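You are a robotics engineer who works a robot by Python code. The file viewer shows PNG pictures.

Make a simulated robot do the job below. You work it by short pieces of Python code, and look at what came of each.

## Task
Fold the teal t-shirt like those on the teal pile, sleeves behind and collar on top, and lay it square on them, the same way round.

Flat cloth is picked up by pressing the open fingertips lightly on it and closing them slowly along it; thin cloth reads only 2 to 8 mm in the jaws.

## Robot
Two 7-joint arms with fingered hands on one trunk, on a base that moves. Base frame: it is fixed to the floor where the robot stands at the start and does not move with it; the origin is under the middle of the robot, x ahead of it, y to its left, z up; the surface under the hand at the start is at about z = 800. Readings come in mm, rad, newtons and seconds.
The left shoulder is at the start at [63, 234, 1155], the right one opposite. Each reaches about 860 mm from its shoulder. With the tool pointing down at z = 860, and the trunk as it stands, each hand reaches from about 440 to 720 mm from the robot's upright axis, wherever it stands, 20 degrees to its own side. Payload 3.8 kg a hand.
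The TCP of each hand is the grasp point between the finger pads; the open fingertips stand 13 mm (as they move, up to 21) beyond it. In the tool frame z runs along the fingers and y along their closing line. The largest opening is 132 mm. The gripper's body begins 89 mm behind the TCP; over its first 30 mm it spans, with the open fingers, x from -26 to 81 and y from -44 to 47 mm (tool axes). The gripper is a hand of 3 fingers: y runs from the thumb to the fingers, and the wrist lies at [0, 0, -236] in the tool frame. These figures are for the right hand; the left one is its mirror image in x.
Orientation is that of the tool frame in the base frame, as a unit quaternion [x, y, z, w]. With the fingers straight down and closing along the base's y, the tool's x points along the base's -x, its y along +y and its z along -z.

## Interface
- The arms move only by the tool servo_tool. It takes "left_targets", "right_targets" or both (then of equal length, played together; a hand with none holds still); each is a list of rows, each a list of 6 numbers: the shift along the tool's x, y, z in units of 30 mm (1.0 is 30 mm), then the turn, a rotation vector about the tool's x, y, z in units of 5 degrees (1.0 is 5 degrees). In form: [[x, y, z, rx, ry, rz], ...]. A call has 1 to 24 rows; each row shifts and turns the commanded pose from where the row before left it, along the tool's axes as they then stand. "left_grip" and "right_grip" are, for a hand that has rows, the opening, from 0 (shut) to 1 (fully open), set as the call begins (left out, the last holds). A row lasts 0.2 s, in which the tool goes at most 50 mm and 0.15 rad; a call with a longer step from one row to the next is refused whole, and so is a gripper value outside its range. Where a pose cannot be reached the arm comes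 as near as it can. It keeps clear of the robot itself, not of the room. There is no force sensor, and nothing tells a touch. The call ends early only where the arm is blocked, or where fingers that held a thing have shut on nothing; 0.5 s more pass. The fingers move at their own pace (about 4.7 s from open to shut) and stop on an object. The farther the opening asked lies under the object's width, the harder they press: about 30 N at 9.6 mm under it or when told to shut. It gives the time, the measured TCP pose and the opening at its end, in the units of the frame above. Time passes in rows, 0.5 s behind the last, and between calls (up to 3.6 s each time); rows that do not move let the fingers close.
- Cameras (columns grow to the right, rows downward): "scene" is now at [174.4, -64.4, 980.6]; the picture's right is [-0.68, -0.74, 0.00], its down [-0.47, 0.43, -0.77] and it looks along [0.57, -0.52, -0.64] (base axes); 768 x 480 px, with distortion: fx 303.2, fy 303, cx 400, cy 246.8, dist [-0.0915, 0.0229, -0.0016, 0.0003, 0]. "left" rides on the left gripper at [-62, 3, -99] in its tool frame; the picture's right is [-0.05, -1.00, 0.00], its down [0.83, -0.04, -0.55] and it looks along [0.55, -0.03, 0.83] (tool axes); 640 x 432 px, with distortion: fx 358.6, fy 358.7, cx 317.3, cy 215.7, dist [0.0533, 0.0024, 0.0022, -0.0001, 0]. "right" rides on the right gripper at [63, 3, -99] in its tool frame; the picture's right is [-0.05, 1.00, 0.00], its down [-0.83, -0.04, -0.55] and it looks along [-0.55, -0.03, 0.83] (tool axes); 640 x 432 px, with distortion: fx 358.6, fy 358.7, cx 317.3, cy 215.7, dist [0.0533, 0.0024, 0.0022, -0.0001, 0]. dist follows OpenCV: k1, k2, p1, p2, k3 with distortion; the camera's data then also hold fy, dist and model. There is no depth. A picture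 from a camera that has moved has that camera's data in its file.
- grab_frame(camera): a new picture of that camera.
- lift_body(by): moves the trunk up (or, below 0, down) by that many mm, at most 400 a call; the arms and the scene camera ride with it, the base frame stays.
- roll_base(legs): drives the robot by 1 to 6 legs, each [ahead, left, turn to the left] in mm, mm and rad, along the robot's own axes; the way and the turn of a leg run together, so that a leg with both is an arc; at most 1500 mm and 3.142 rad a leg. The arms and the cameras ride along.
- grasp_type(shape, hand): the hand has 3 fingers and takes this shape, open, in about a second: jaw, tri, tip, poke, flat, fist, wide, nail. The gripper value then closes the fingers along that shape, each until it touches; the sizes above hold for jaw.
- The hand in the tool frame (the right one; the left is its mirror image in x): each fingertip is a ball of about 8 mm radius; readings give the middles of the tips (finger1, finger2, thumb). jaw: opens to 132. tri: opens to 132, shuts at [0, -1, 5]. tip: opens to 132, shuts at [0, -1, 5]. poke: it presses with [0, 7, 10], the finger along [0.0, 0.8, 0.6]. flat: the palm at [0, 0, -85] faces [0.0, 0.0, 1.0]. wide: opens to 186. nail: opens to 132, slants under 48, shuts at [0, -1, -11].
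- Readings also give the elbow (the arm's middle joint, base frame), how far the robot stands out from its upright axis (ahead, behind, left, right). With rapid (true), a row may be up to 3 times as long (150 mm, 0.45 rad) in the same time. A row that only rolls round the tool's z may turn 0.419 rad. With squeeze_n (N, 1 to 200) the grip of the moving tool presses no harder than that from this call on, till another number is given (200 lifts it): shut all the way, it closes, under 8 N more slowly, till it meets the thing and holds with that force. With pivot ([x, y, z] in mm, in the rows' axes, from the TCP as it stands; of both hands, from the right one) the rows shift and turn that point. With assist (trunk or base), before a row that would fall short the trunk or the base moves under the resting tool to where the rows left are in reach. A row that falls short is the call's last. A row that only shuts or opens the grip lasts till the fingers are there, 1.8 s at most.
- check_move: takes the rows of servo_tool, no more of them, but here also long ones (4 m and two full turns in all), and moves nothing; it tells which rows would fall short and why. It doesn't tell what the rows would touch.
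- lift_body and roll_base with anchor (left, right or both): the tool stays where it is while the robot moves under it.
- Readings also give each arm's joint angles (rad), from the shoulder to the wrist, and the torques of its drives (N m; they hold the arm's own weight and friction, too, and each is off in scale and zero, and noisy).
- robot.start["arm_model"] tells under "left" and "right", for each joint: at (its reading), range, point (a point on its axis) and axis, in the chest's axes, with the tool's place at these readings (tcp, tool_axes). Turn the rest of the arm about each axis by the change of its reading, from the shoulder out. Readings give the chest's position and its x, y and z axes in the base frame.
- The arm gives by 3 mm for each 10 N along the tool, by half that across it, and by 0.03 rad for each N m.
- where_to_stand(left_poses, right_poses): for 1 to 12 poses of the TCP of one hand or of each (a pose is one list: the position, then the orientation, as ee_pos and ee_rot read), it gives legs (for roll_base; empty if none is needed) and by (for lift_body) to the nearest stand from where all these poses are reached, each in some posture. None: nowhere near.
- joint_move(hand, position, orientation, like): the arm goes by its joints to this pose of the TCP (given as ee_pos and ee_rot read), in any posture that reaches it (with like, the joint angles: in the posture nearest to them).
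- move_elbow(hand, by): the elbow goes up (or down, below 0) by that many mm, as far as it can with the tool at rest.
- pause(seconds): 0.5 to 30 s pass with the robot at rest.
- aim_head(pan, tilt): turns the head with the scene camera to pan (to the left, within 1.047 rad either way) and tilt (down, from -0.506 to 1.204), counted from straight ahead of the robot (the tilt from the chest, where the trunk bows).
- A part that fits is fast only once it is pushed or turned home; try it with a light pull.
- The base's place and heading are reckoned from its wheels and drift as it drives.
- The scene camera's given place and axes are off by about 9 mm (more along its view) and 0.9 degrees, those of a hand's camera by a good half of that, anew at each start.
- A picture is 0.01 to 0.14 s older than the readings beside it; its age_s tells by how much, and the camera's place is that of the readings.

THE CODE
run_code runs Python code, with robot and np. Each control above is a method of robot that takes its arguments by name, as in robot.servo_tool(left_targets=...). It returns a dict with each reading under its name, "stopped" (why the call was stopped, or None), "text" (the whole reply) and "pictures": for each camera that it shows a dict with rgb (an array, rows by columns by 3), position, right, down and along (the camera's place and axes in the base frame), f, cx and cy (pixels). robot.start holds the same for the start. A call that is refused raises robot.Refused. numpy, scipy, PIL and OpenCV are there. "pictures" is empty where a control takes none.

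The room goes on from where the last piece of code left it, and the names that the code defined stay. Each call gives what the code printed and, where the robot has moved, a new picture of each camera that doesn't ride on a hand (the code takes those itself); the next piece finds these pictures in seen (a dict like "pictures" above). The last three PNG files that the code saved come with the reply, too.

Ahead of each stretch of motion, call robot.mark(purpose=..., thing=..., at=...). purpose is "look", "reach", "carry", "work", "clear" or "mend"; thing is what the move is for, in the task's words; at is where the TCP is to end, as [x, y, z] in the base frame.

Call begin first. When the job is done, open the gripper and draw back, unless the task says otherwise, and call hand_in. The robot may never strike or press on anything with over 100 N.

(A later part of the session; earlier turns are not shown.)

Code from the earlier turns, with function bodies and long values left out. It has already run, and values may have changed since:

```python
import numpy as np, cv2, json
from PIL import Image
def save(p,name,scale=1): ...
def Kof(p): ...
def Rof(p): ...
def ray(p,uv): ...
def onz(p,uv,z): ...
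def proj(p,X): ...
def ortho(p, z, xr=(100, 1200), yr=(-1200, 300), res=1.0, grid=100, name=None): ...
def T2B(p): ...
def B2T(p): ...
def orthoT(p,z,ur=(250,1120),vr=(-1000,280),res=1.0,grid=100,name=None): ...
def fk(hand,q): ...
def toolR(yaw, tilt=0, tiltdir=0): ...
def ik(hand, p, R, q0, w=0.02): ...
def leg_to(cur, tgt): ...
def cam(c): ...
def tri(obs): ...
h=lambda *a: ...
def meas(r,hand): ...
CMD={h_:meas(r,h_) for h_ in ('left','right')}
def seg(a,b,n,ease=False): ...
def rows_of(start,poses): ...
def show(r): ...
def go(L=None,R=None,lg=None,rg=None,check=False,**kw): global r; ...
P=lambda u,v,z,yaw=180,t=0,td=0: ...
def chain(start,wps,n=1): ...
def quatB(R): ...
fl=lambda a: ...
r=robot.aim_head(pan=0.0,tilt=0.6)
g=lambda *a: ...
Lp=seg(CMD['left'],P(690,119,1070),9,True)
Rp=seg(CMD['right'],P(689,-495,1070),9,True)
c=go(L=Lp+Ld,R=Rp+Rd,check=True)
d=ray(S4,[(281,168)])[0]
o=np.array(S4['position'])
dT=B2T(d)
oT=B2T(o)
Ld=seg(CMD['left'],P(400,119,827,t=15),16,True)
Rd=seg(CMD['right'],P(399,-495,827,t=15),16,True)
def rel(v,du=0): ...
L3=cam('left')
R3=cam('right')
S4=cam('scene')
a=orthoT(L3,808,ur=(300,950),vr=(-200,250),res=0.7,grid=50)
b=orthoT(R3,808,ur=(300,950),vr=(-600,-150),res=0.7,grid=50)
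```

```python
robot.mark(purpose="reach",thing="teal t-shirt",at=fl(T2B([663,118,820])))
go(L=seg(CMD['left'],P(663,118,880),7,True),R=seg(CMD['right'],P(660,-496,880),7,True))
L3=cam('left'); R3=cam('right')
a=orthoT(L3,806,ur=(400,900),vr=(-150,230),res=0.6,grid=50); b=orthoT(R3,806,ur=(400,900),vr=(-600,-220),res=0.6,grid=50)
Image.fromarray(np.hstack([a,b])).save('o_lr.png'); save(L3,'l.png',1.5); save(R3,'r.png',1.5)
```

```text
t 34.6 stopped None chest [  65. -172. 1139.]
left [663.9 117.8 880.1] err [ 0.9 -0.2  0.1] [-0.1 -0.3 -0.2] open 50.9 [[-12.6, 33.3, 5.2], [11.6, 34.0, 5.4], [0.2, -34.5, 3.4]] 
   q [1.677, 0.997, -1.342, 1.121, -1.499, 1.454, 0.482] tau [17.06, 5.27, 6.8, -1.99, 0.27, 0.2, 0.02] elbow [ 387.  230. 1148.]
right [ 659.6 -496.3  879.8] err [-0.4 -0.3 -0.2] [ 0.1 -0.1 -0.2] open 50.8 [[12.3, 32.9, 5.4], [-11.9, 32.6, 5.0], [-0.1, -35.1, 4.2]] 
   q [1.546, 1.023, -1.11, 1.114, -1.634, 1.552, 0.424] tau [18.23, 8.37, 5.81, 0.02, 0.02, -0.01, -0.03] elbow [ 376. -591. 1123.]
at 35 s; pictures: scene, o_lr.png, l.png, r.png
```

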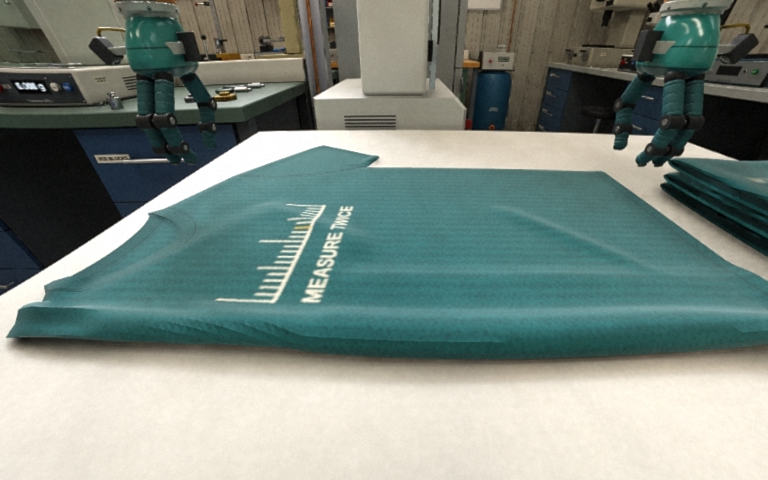

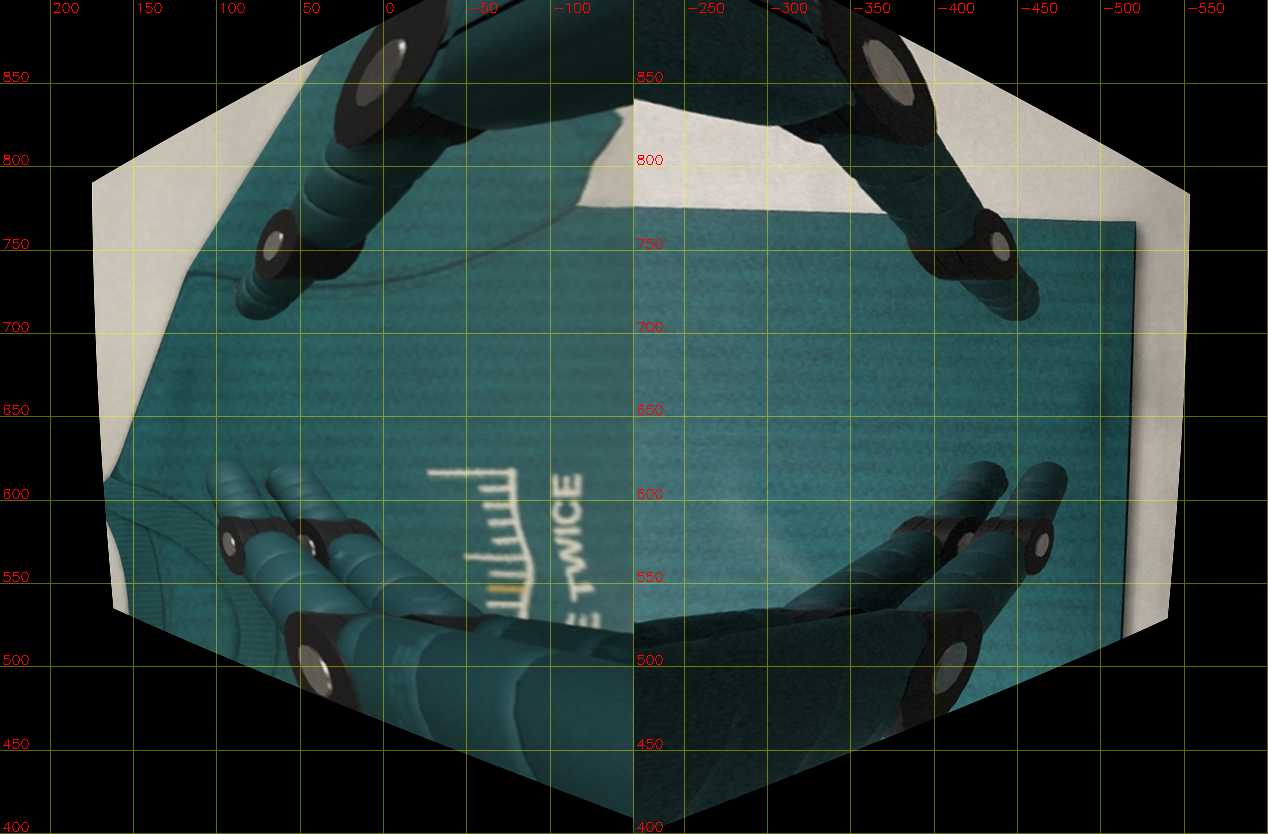

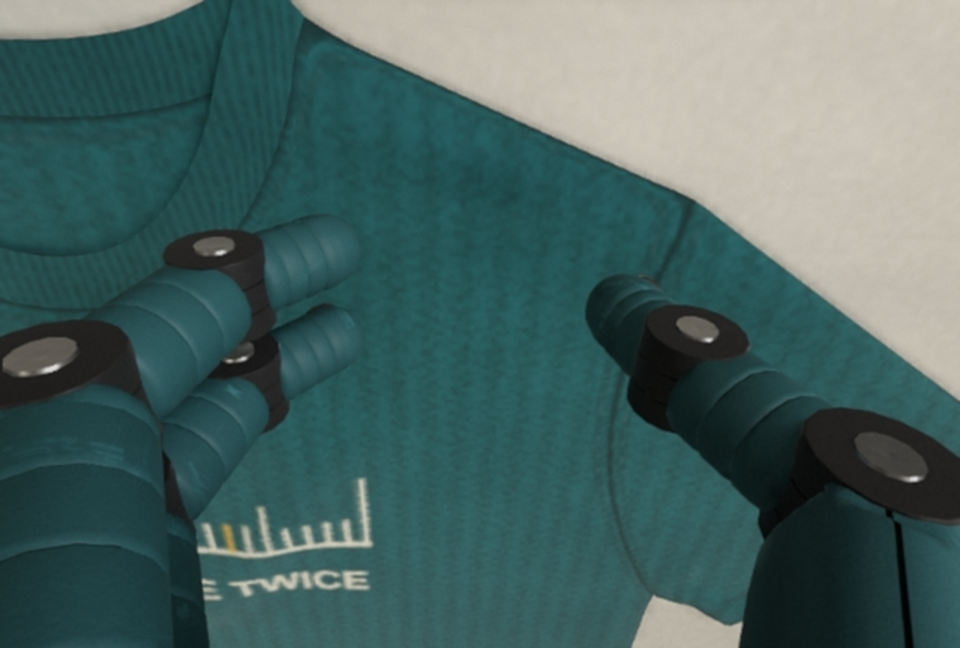

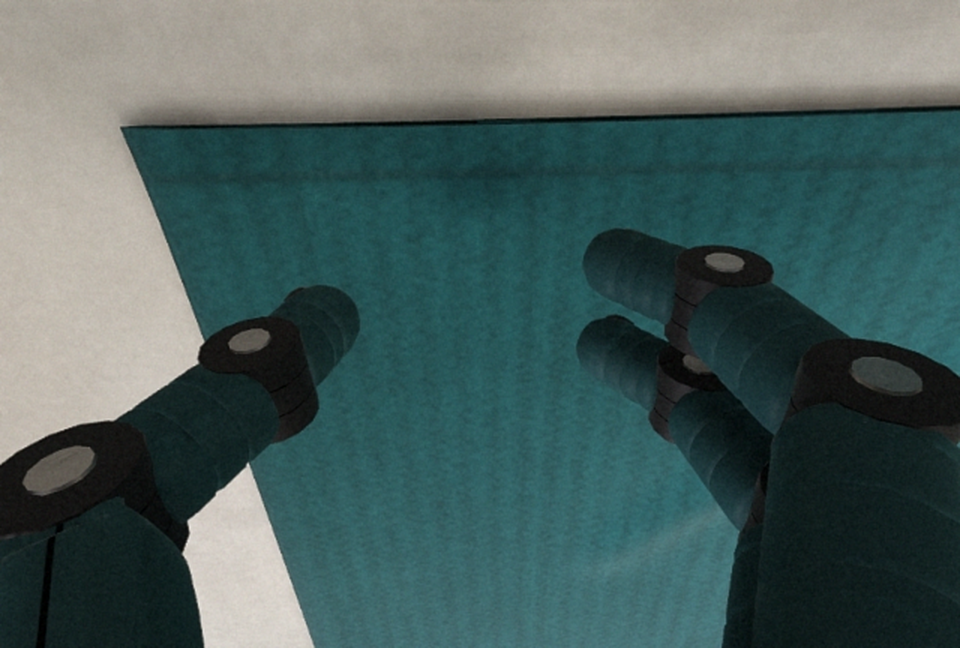

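```python
go(L=seg(CMD['left'],P(661,114,828),3,True)+[P(661,114,822),P(661,114,818)],R=seg(CMD['right'],P(654,-496,828),3,True)+[P(654,-496,822),P(654,-496,817.3)])
ok=all(1.0<(meas(r,h_)[0]-CMD[h_][0])[2]<6 for h_ in ('left','right')); print(ok)
if ok:
    robot.mark(purpose="work",thing="teal t-shirt",at=fl(T2B([637,114,818])))
    go(L=seg(CMD['left'],P(637,114,818.5),9)+[P(637,114,818.5)]*2,R=seg(CMD['right'],P(630,-496,817.8),9)+[P(630,-496,817.8)]*2,lg=0,rg=0)
L3=cam('left'); R3=cam('right'); save(L3,'l.png',1.5); save(R3,'r.png',1.5)
```

```text
t 36.1 stopped None chest [  64. -172. 1139.]
left [661.3 113.5 821.3] err [ 0.3 -0.5  3.3] [-0.1 -0.1 -0.1] open 50.9 [[-12.6, 33.3, 5.2], [11.8, 32.9, 4.8], [0.2, -34.5, 3.4]] 
   q [1.592, 0.939, -1.36, 1.082, -1.534, 1.36, 0.48] tau [13.6, 4.32, 4.8, -1.83, 0.21, -0.22, 0.03] elbow [ 390.  222. 1118.]
right [ 654.5 -495.8  821.6] err [0.5 0.2 4.3] [ 0.3 -0.1 -0.2] open 50.9 [[12.3, 32.9, 5.4], [-11.9, 32.6, 5.0], [-0.1, -35.1, 4.2]] 
   q [1.459, 0.984, -1.129, 1.096, -1.665, 1.449, 0.421] tau [14.61, 7.07, 3.41, -0.32, -0.18, -0.06, -0.01] elbow [ 374. -590. 1096.]
True
t 38.8 stopped None chest [  63. -172. 1139.]
left [637.  112.9 822.6] err [-0.  -1.1  4.1] [-0.2 -0.1 -0.2] open 0.0 [[-12.4, 7.8, 6.1], [11.6, 8.3, 6.1], [0.2, -12.5, 5.9]] 
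   q [1.574, 1.021, -1.36, 1.248, -1.545, 1.346, 0.564] tau [12.73, 5.65, 5.33, -2.05, 0.0, -0.09, 0.04] elbow [ 377.  245. 1123.]
right [ 629.  -496.1  822.3] err [-1.  -0.1  4.5] [ 0.3 -0.2 -0.2] open 0.0 [[11.7, 7.3, 5.9], [-12.0, 6.1, 5.2], [-0.3, -11.6, 4.8]] 
   q [1.417, 1.068, -1.121, 1.265, -1.663, 1.44, 0.504] tau [14.0, 7.98, 3.99, -0.46, -0.33, -0.3, -0.06] elbow [ 357. -613. 1098.]
at 40 s; pictures: scene, l.png, r.png
```

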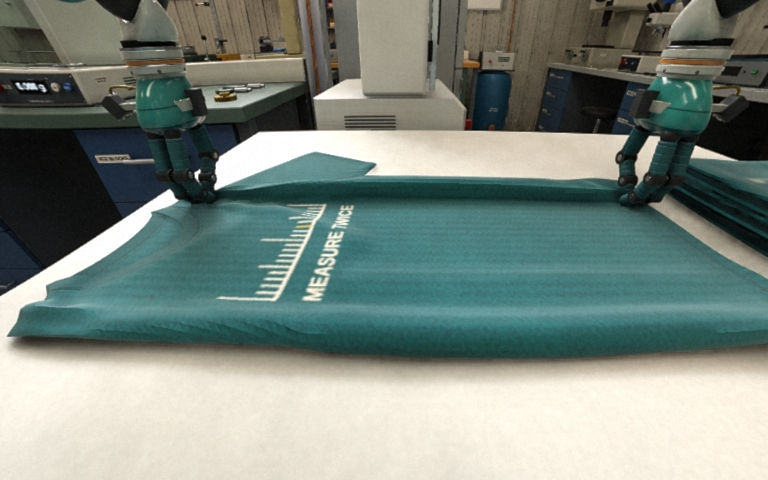

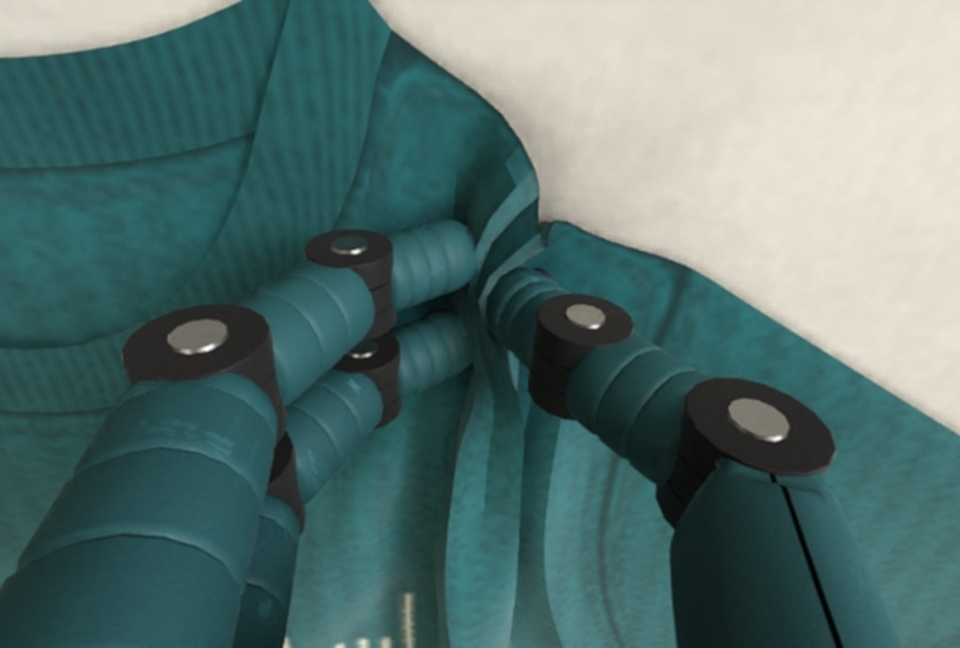

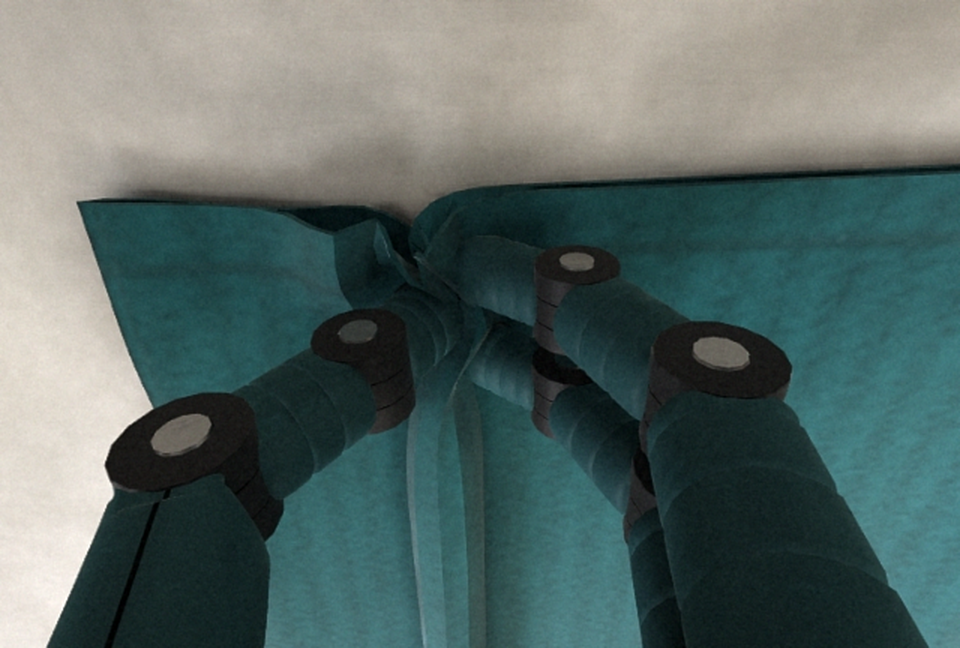

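```python
robot.mark(purpose="work",thing="teal t-shirt",at=fl(T2B([418,116,1052])))
def arc(u0,v,angs,rt=234):
    out=[]
    for a in angs:
        rad=(u0-388)+(rt-(u0-388))*min(1,a/45); out.append(P(388+rad*np.cos(np.radians(a)),v,820+rad*np.sin(np.radians(a))))
    return out
go(L=arc(637,115,[2,6,12,18]),R=arc(630,-497,[2,6,12,18]))
L3=cam('left'); R3=cam('right'); save(L3,'l.png',1.5); save(R3,'r.png',1.5)
```

```text
t 41.1 stopped None chest [  65. -172. 1139.]
left [619.7 114.8 895.4] err [ 0.6 -0.2  0.3] [-0.1  0.1 -0.2] open 0.0 [[-12.4, 7.8, 6.1], [11.7, 6.6, 5.0], [-0.8, -11.0, 5.0]] 
   q [1.662, 1.133, -1.318, 1.398, -1.497, 1.466, 0.625] tau [16.17, 6.42, 7.76, -1.68, 0.15, 0.29, 0.11] elbow [ 363.  265. 1160.]
right [ 614.3 -496.4  894.4] err [-0.8  0.6  0.6] [ 0.1 -0.1 -0.2] open 0.0 [[11.9, 4.4, 5.0], [-11.8, 4.6, 4.8], [0.3, -9.6, 3.5]] 
   q [1.51, 1.176, -1.107, 1.4, -1.587, 1.55, 0.562] tau [17.36, 8.27, 6.48, -0.63, -0.1, 0.2, -0.06] elbow [ 346. -630. 1137.]
at 42 s; pictures: scene, l.png, r.png
```

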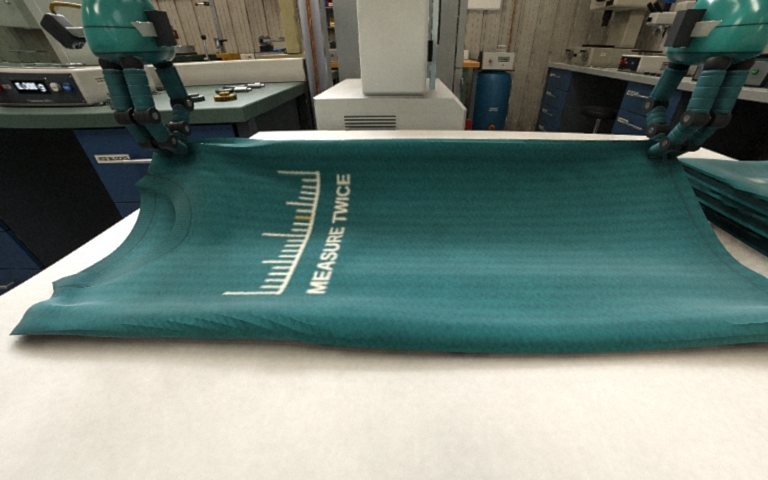

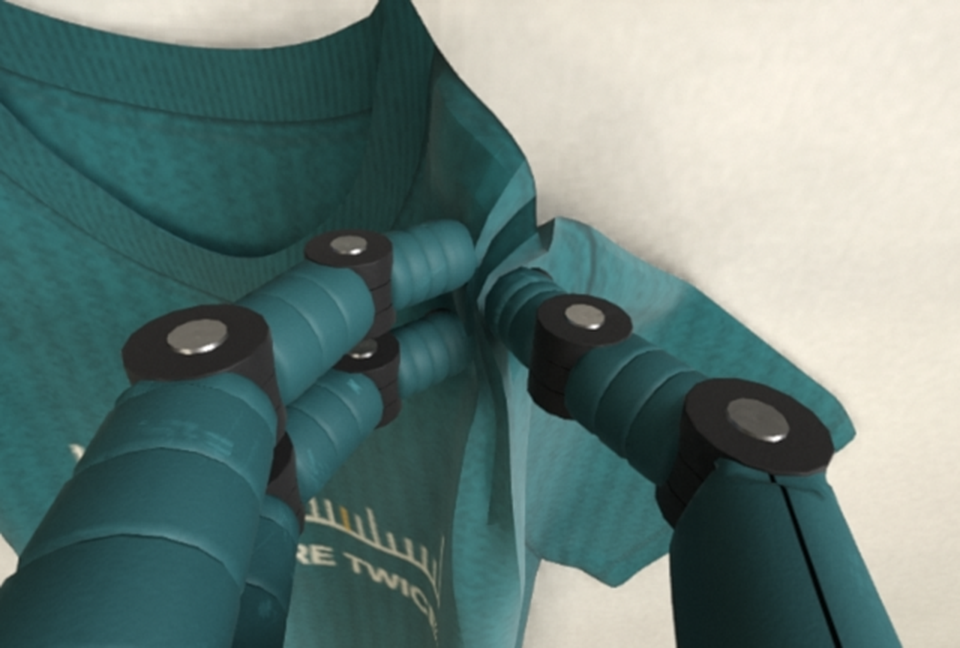

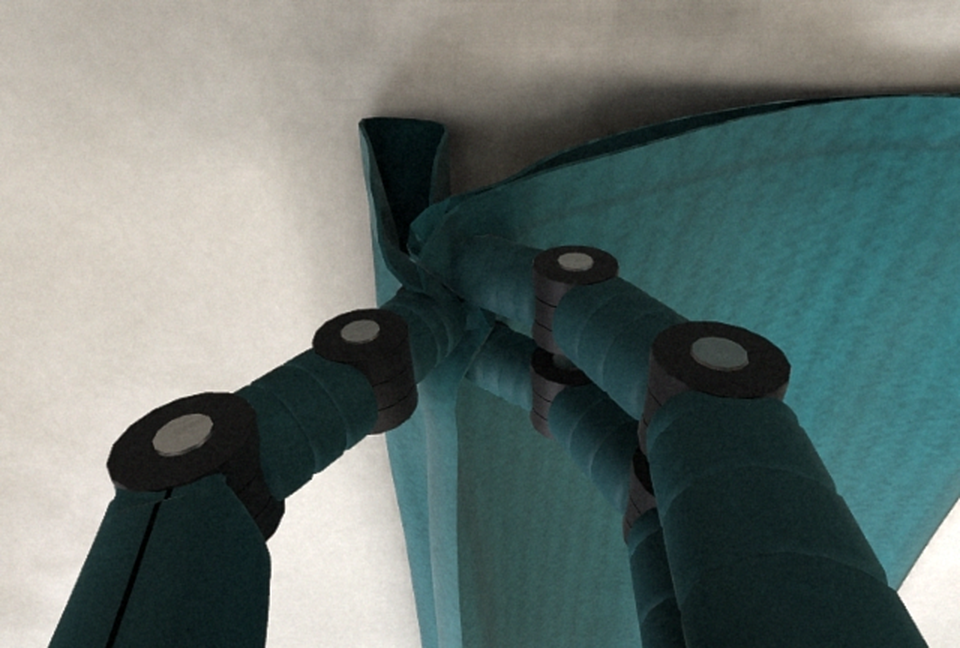

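```python
angs=[23,29,35,41,47,53,59,65,70,75,79,82]
Lp=arc(637,115,angs); Rp=arc(630,-497,angs)
Ld=seg(Lp[-1],P(648,115,828,t=-10),12); Rd=seg(Rp[-1],P(643,-497,828,t=-10),12)
c=go(L=Lp+Ld,R=Rp+Rd,check=True)
go(L=Lp,R=Rp)
L3=cam('left'); R3=cam('right'); save(L3,'l.png',1.5); save(R3,'r.png',1.5)
```

```text
every row is in reach
left fingertips at the last pose, as now bent (base frame): [[639.0, -132.0, 824.0], [630.0, -155.0, 825.0], [651.0, -151.0, 821.0]]
right fingertips at the last pose, as now bent (base frame): [[389.0, -717.0, 824.0], [399.0, -695.0, 824.0], [407.0, -712.0, 823.0]]
t 44.6 stopped None chest [  64. -172. 1140.]
left [ 420.5  114.9 1051.7] err [-0.  -0.1 -0. ] [-0.1  0.1 -0.2] open 0.0 [[-12.4, 7.8, 6.1], [11.7, 6.6, 5.0], [-0.8, -11.0, 5.0]] 
   q [1.84, 1.644, -1.126, 2.164, -1.169, 1.677, 0.983] tau [8.36, 2.49, 6.54, -3.8, 0.18, 0.31, 0.02] elbow [ 236.  346. 1245.]
right [ 419.3 -496.7 1051.8] err [-1.2  0.3  0.1] [ 0.1 -0.1 -0.2] open 0.0 [[11.9, 4.4, 5.0], [-11.8, 4.6, 4.8], [0.3, -9.6, 3.5]] 
   q [1.578, 1.717, -0.866, 2.131, -1.187, 1.726, 0.881] tau [10.23, 5.83, 5.59, -2.95, 0.01, 0.25, -0.05] elbow [ 212. -704. 1231.]
at 46 s; pictures: scene, l.png, r.png
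```

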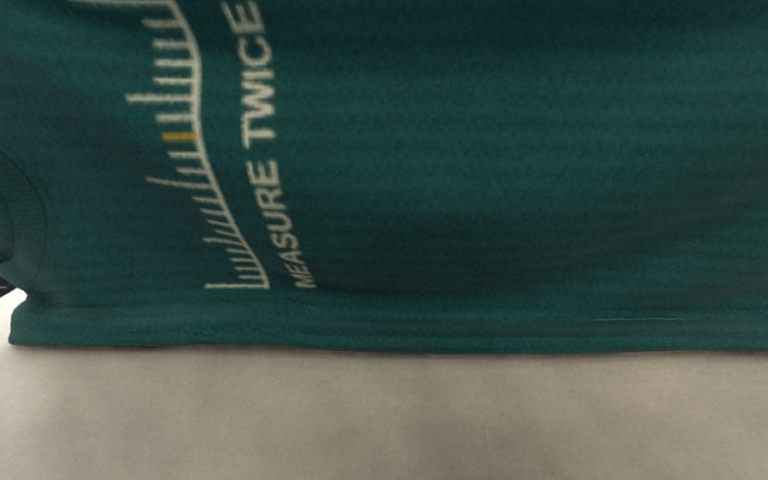

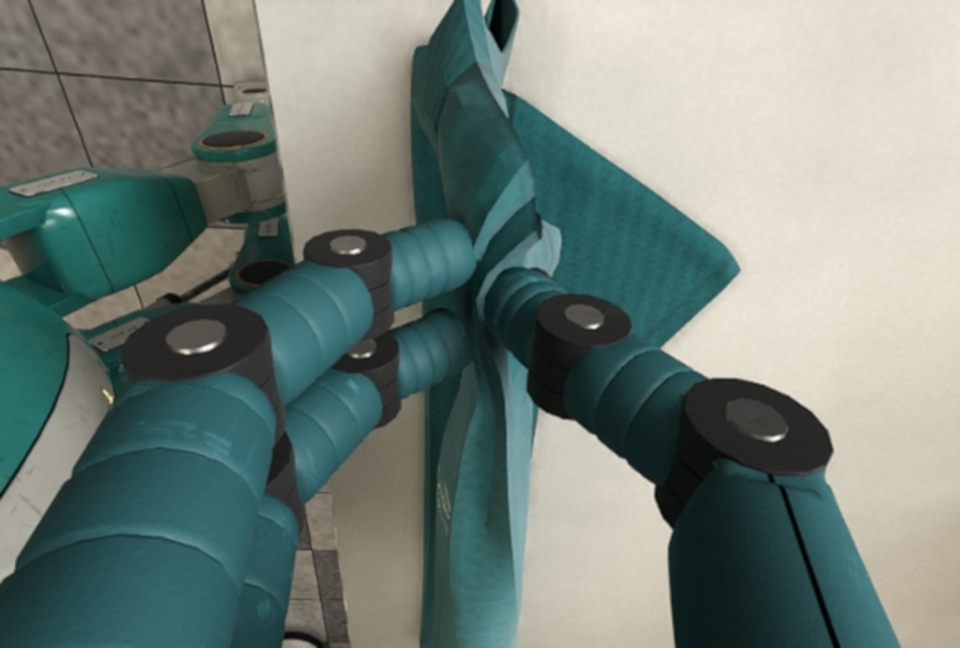

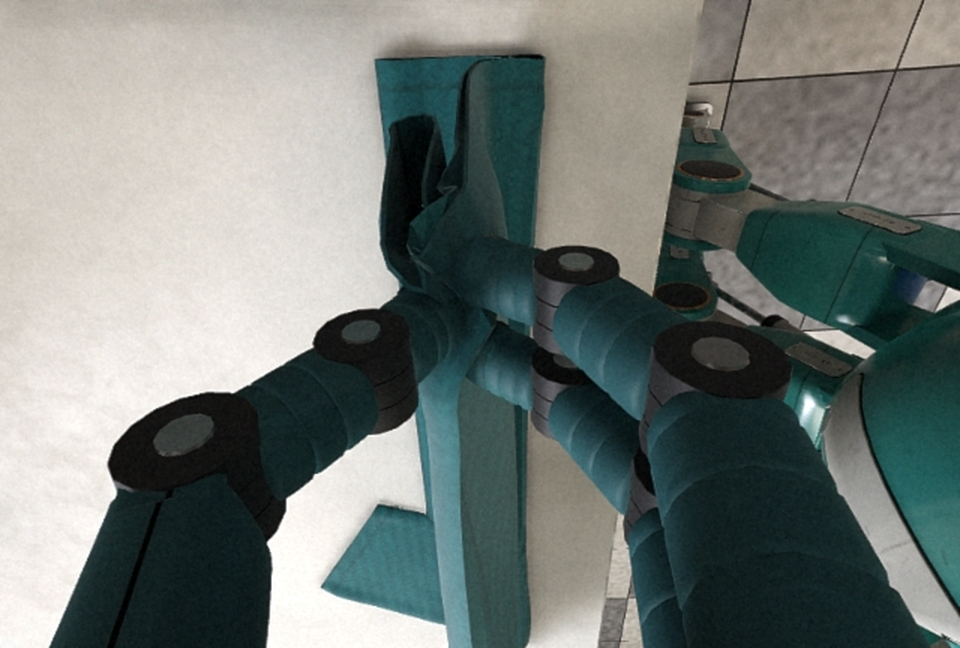

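```python
print('L tip',B2T(onz(L3,[g(738,270),g(505,90),g(415,50)],807)).round())
print('R tip',B2T(onz(R3,[g(322,587),g(380,505),g(376,58),g(545,57)],807)).round())
def crop(p,box,s,pts=None,gain=1.0):
    im=cv2.resize(p['rgb'][box[1]:box[3],box[0]:box[2]],None,fx=s,fy=s,interpolation=cv2.INTER_CUBIC)
    im=np.clip(255*(im/255.)**(1/gain),0,255).astype(np.uint8)
    if pts is not None:
        for q in proj(p,T2B(pts)): cv2.circle(im,(int((q[0]-box[0]+.5)*s),int((q[1]-box[1]+.5)*s)),4,(255,0,0),1)
    return im
pts=[[u,0,812] for u in (420,450,480,510)]
Image.fromarray(crop(L3,(260,0,520,432),2.6,pts,1.5)).save('l.png'); Image.fromarray(crop(R3,(190,200,400,432),4,pts,1.5)).save('r.png')
```

```text
L tip [[613.   4. 807.]
 [438. 115. 807.]
 [385. 134. 807.]]
R tip [[ 619.   14.  807.]
 [ 535. -120.  807.]
 [ 477. -515.  807.]
 [ 380. -511.  807.]]
at 46 s; pictures: l.png, r.png
```

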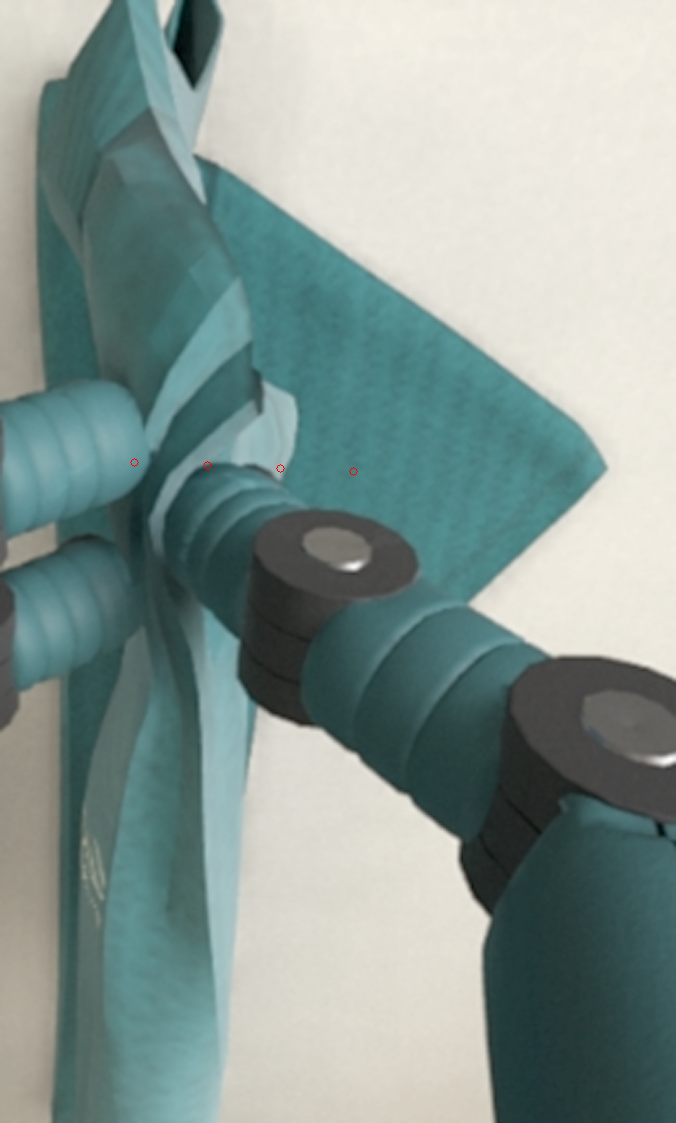

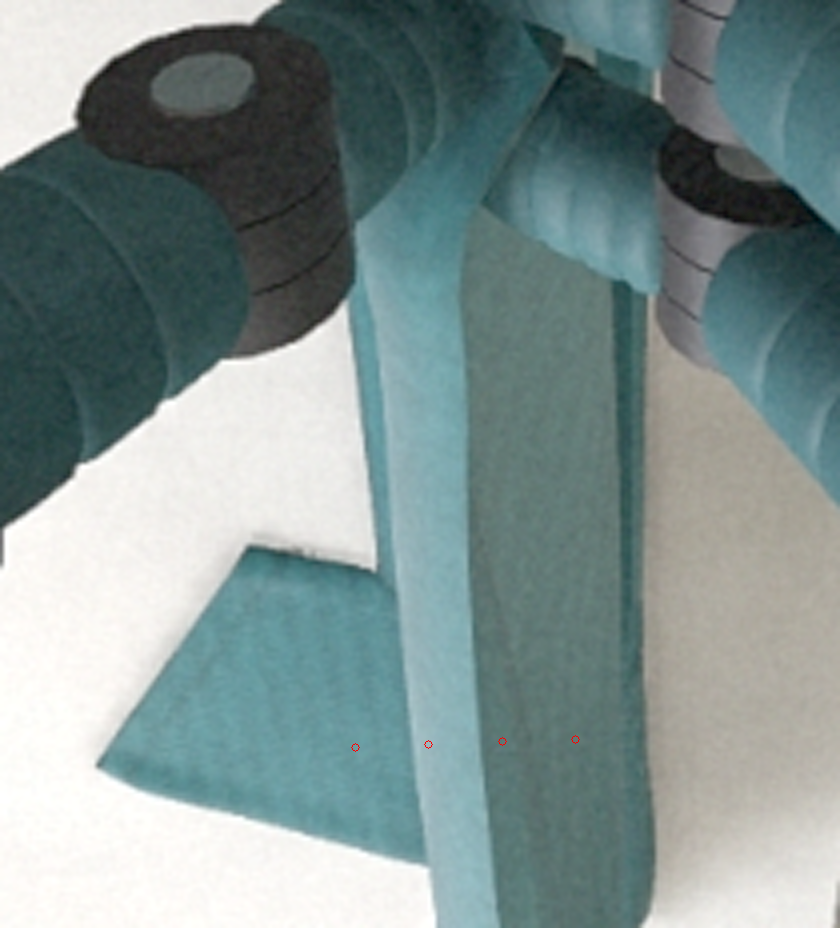

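```python
robot.mark(purpose="work",thing="teal t-shirt",at=fl(T2B([648,115,828])))
def lay2(v,ue):
    a=[P(417,v,1062),P(416,v,1068),P(418,v,1064),P(424,v,1052),P(434,v,1037)]
    return a+seg(a[-1],P(ue-5,v,834,t=-10),12)+[P(ue-1,v,830,t=-10),P(ue,v,828,t=-10)]
go(L=lay2(115,648),R=lay2(-497,643))
L3=cam('left'); R3=cam('right'); save(L3,'l.png',1.5); save(R3,'r.png',1.5); orthoT(cam('scene'),812,name='o_s.png');
```

```text
t 50.6 stopped None chest [  64. -172. 1140.]
left [649.  114.3 829. ] err [ 1.  -0.7  1. ] [ 0.2 -0.2  0. ] open 0.0 [[-12.4, 7.8, 6.1], [11.7, 6.6, 5.0], [0.2, -10.1, 4.4]] 
   q [1.625, 0.833, -1.363, 0.855, -1.459, 1.545, 0.36] tau [16.94, 6.53, 5.37, -1.52, 0.08, 0.12, 0.12] elbow [ 405.  190. 1116.]
right [ 642.6 -497.2  828.6] err [-0.4 -0.2  0.6] [-0.  -0.2 -0.1] open 0.0 [[11.9, 4.4, 5.0], [-11.8, 4.6, 4.8], [0.3, -9.6, 3.5]] 
   q [1.527, 0.887, -1.169, 0.873, -1.595, 1.611, 0.307] tau [19.26, 7.94, 4.39, 0.13, -0.14, 0.09, 0.04] elbow [ 393. -558. 1100.]
at 51 s; pictures: scene, l.png, r.png, o_s.png
```

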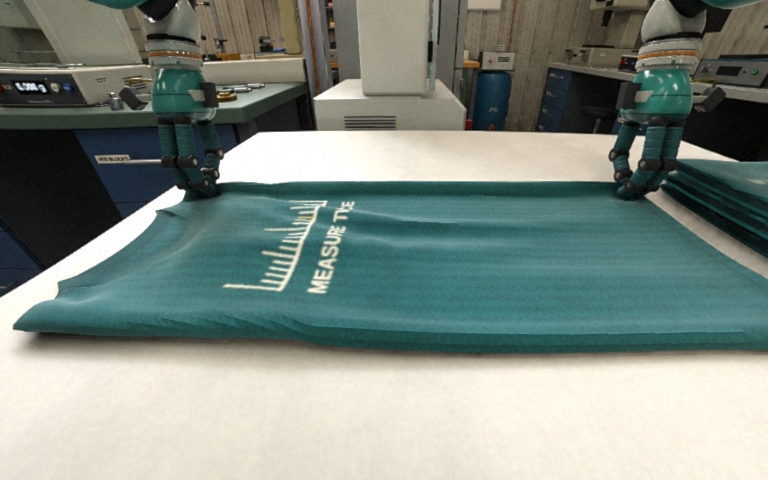

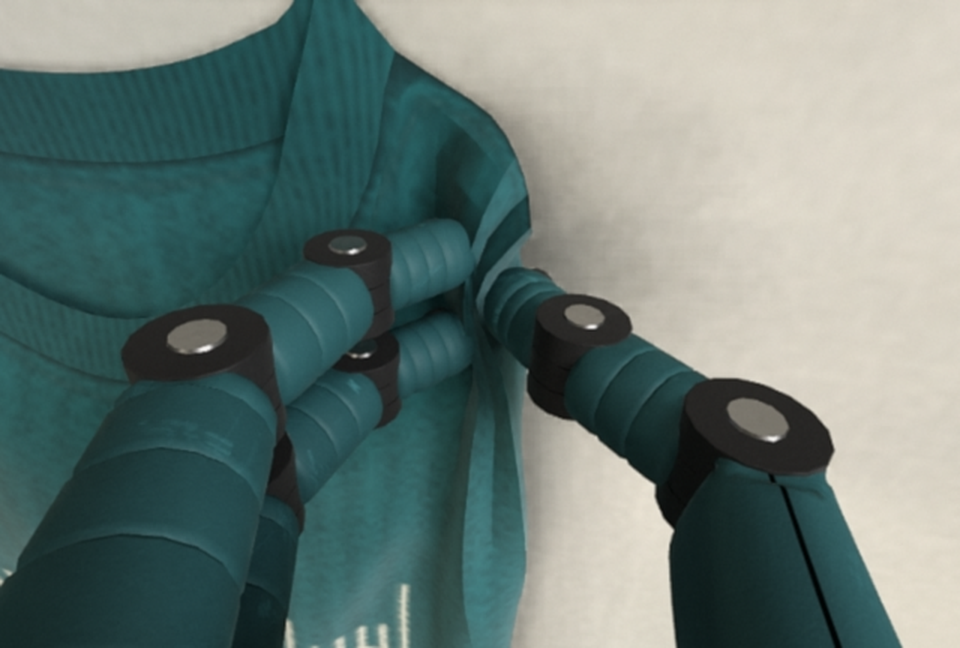

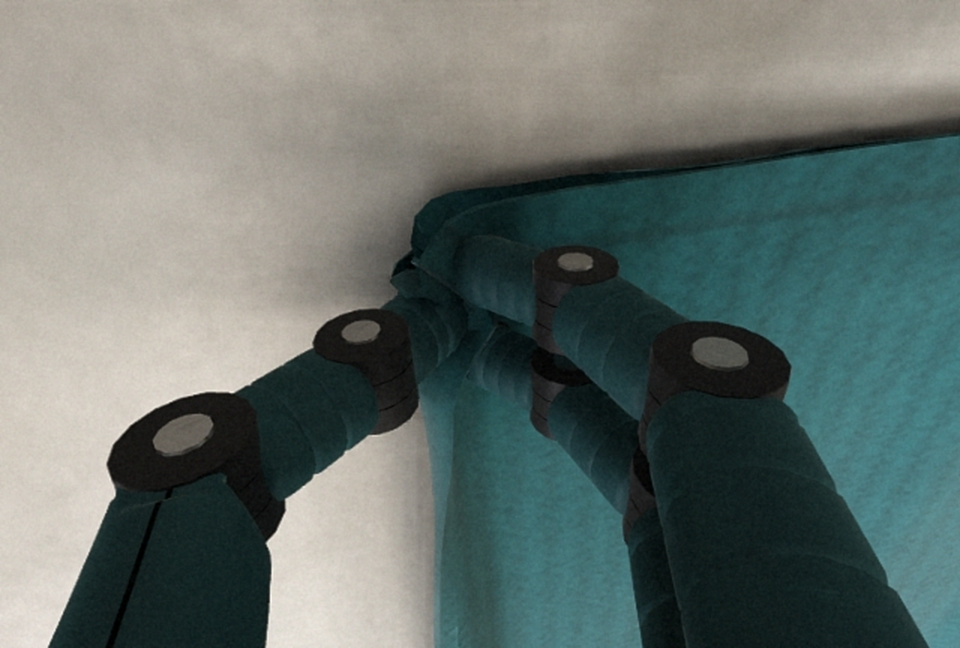

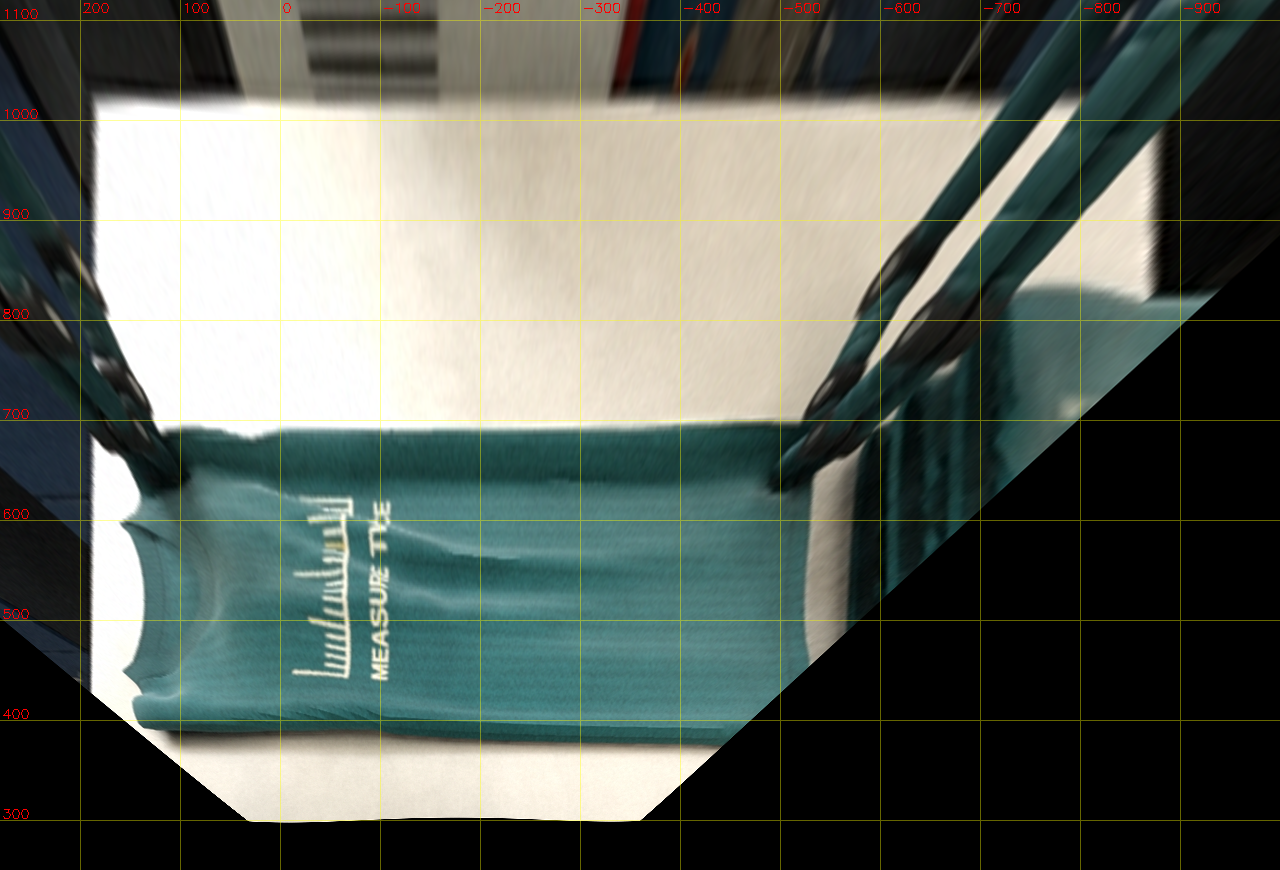

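```python
robot.mark(purpose="clear",thing="teal t-shirt",at=fl(T2B([600,100,960])))
def rel2(u,v,ue,ve):
    return [P(u,v,828,t=-10),P(u+1,v,829,t=-9),P(u+3,v,830,t=-8),P(u+5,v,832,t=-7),P(u+7,v,835,t=-6),P(u+9,v,840,t=-5),P(u+10,v,849,t=-4),P(u+8,v,866,t=-3),P(u,v,892,t=-2),P((u+ue)/2,(v+ve)/2,925,t=-1),P(ue,ve,960)]
go(L=rel2(648,115,600,100),R=rel2(643,-497,590,-480),lg=0.38,rg=0.38)
L3=cam('left'); R3=cam('right'); S4=cam('scene')
a=orthoT(L3,814,ur=(300,800),vr=(-230,220),res=0.7,grid=50); b=orthoT(R3,812,ur=(300,800),vr=(-590,-140),res=0.7,grid=50)
Image.fromarray(np.hstack([a,b])).save('o_lr.png'); orthoT(S4,812,name='o_s.png'); save(S4,'s.png',2)
```

```text
t 54.2 stopped None chest [  65. -172. 1139.]
left [600.4  99.9 959.8] err [ 0.4 -0.1 -0.2] [ 0.1 -0.1  0.1] open 51.1 [[-11.4, 32.8, 5.3], [11.6, 34.6, 5.2], [-0.1, -34.9, 3.9]] 
   q [1.778, 1.192, -1.316, 1.503, -1.429, 1.56, 0.707] tau [15.56, 4.48, 7.55, -2.26, 0.33, 0.23, 0.02] elbow [ 355.  270. 1195.]
right [ 589.1 -480.3  960.8] err [-0.9 -0.3  0.8] [ 0.1 -0.1 -0.2] open 50.4 [[11.9, 33.6, 4.7], [-11.8, 33.0, 4.3], [0.1, -33.9, 4.6]] 
   q [1.585, 1.243, -1.047, 1.536, -1.524, 1.674, 0.663] tau [16.53, 7.08, 6.87, -0.82, 0.13, 0.11, -0.06] elbow [ 337. -638. 1165.]
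at 54 s; pictures: scene, o_lr.png, o_s.png, s.png
```

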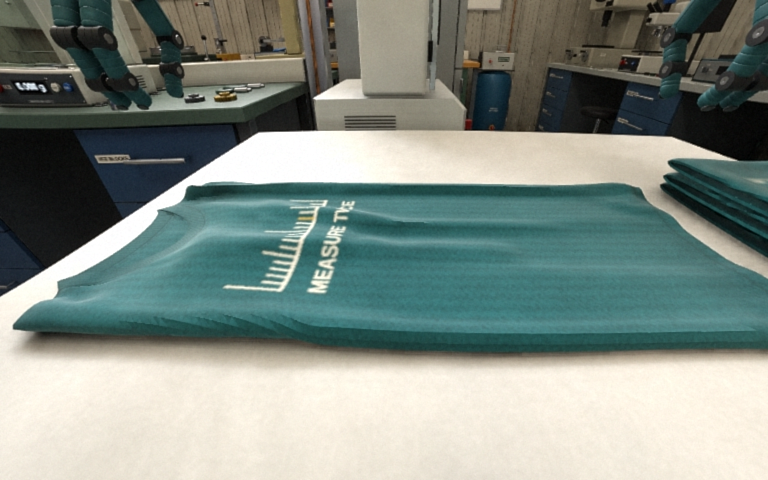

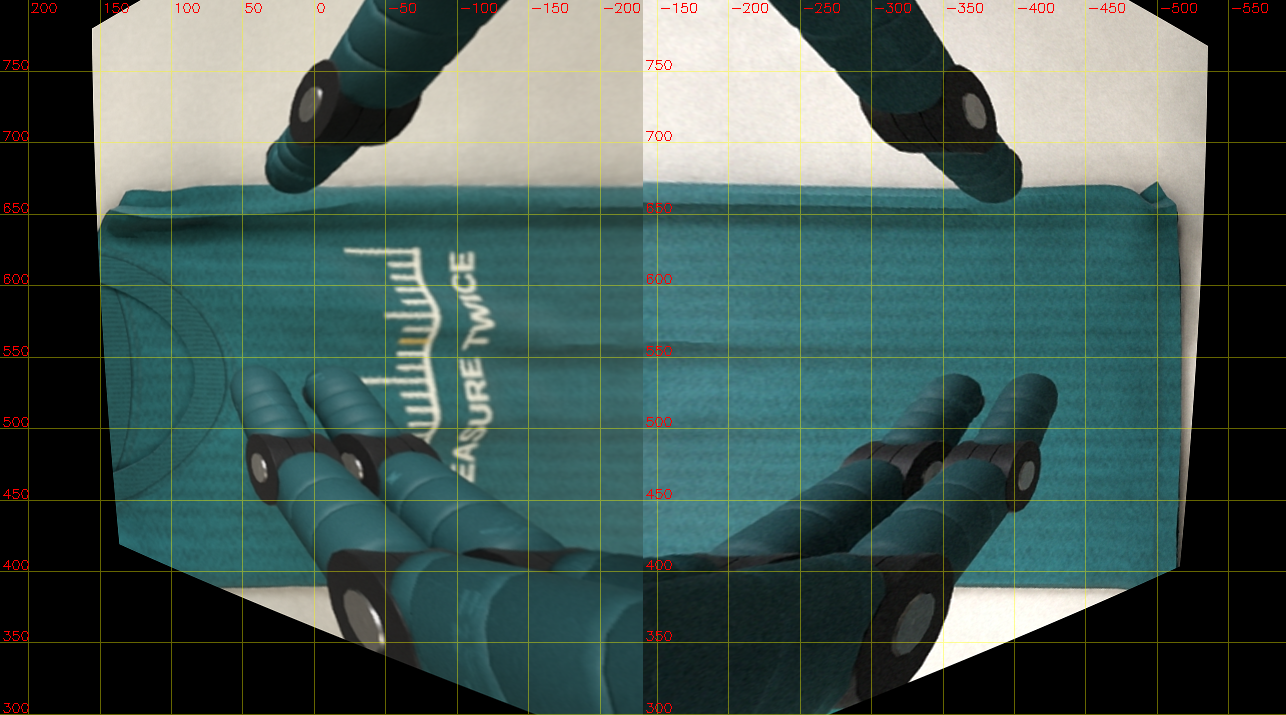

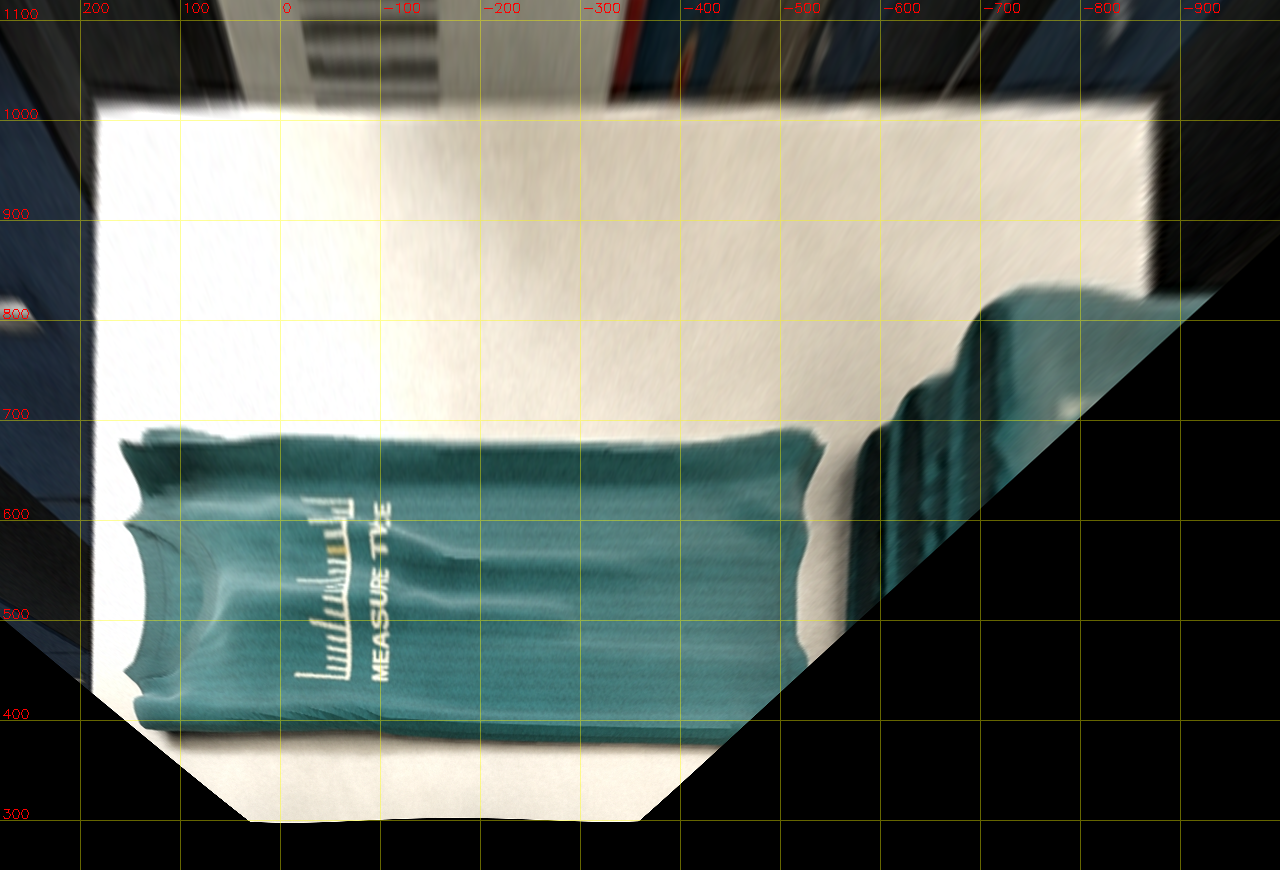

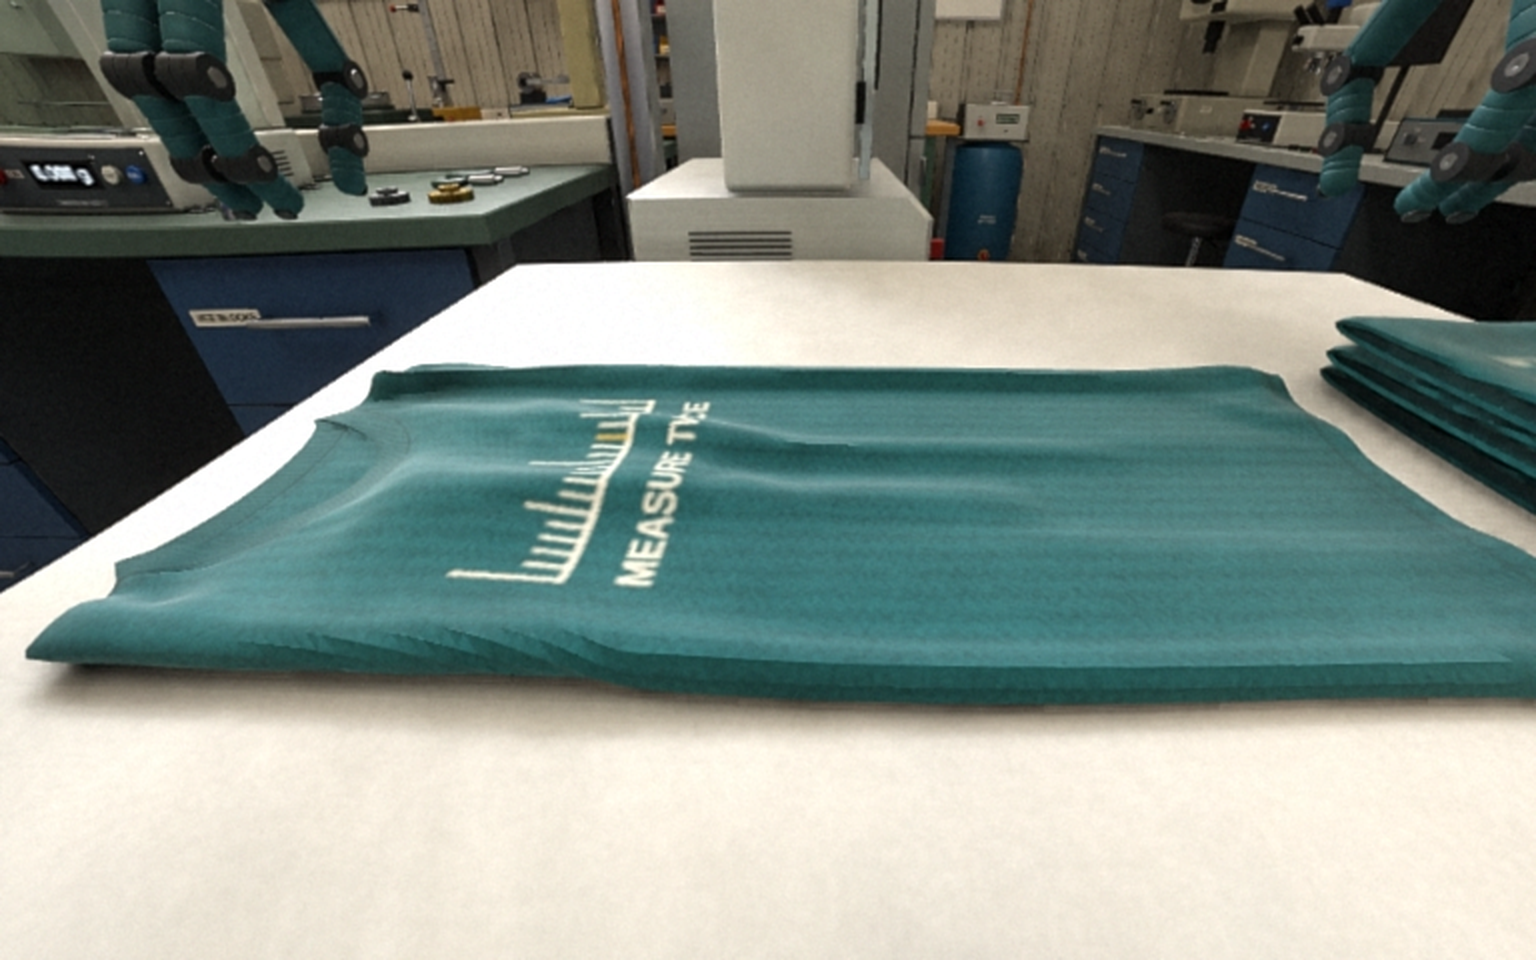

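```python
def pair(uc,vc,z,rot,half=116,t=0,td=0):
    # rot: 0 = as the strip lies (left hand far), 90 = collar half toward me (left hand at left)
    a=np.radians(rot); d=np.array([np.cos(a),np.sin(a)])*half
    return P(uc+d[0],vc+d[1],z,90+rot,t,td),P(uc-d[0],vc-d[1],z,90+rot,t,td)
def two(ps): return [p[0] for p in ps],[p[1] for p in ps]
def chk(ps):
    L,R=two(ps); c=robot.check_move(left_targets=rows_of(CMD['left'],L),right_targets=rows_of(CMD['right'],R)); print('\n'.join(l for l in c['text'].split('\n') if 'fingertips' not in l)); print('--')
pre=[pair(529,-190,880,0),pair(529,-190,825,0),pair(529,-190,950,0),pair(520,-185,1080,0),pair(505,-175,1170,10),pair(480,-172,1200,45)]
chk(pre+[pair(450,-172,1215,90),pair(350,-172,1215,90),pair(500,-172,1060,90),pair(681,-172,885,90),pair(681,-172,885,90,t=-10),pair(681,-172,885,90,t=-20)])
chk(pre[:4]+[pair(505,-175,1170,10,t=10),pair(480,-172,1200,45,t=15),pair(450,-172,1215,90,t=20),pair(350,-172,1215,90,t=20),pair(500,-172,1060,90,t=5),pair(681,-172,885,90)])
```

```text
left hand would fall short: row 12 (row 12: the arm is stretched; short by 2.0 mm and 0.175 rad; no clear posture reaches the last pose from here; it does with the base 100.0 mm ahead and 0.0 to the left; it does with the tool turned by [-0.209, -0.489, 0.0] rad about the base axes; with assist the robot looks for a place from which the rows are in reach)
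right hand would fall short: row 12 (row 12: the arm is stretched; short by 1.0 mm and 0.175 rad; no clear posture reaches the last pose from here; it does with the base 100.0 mm ahead and 0.0 to the left; it does with the tool turned by [-0.209, -0.489, 0.0] rad about the base axes; with assist the robot looks for a place from which the rows are in reach)
--
every row is in reach
--
at 54 s; pictures: scene
```

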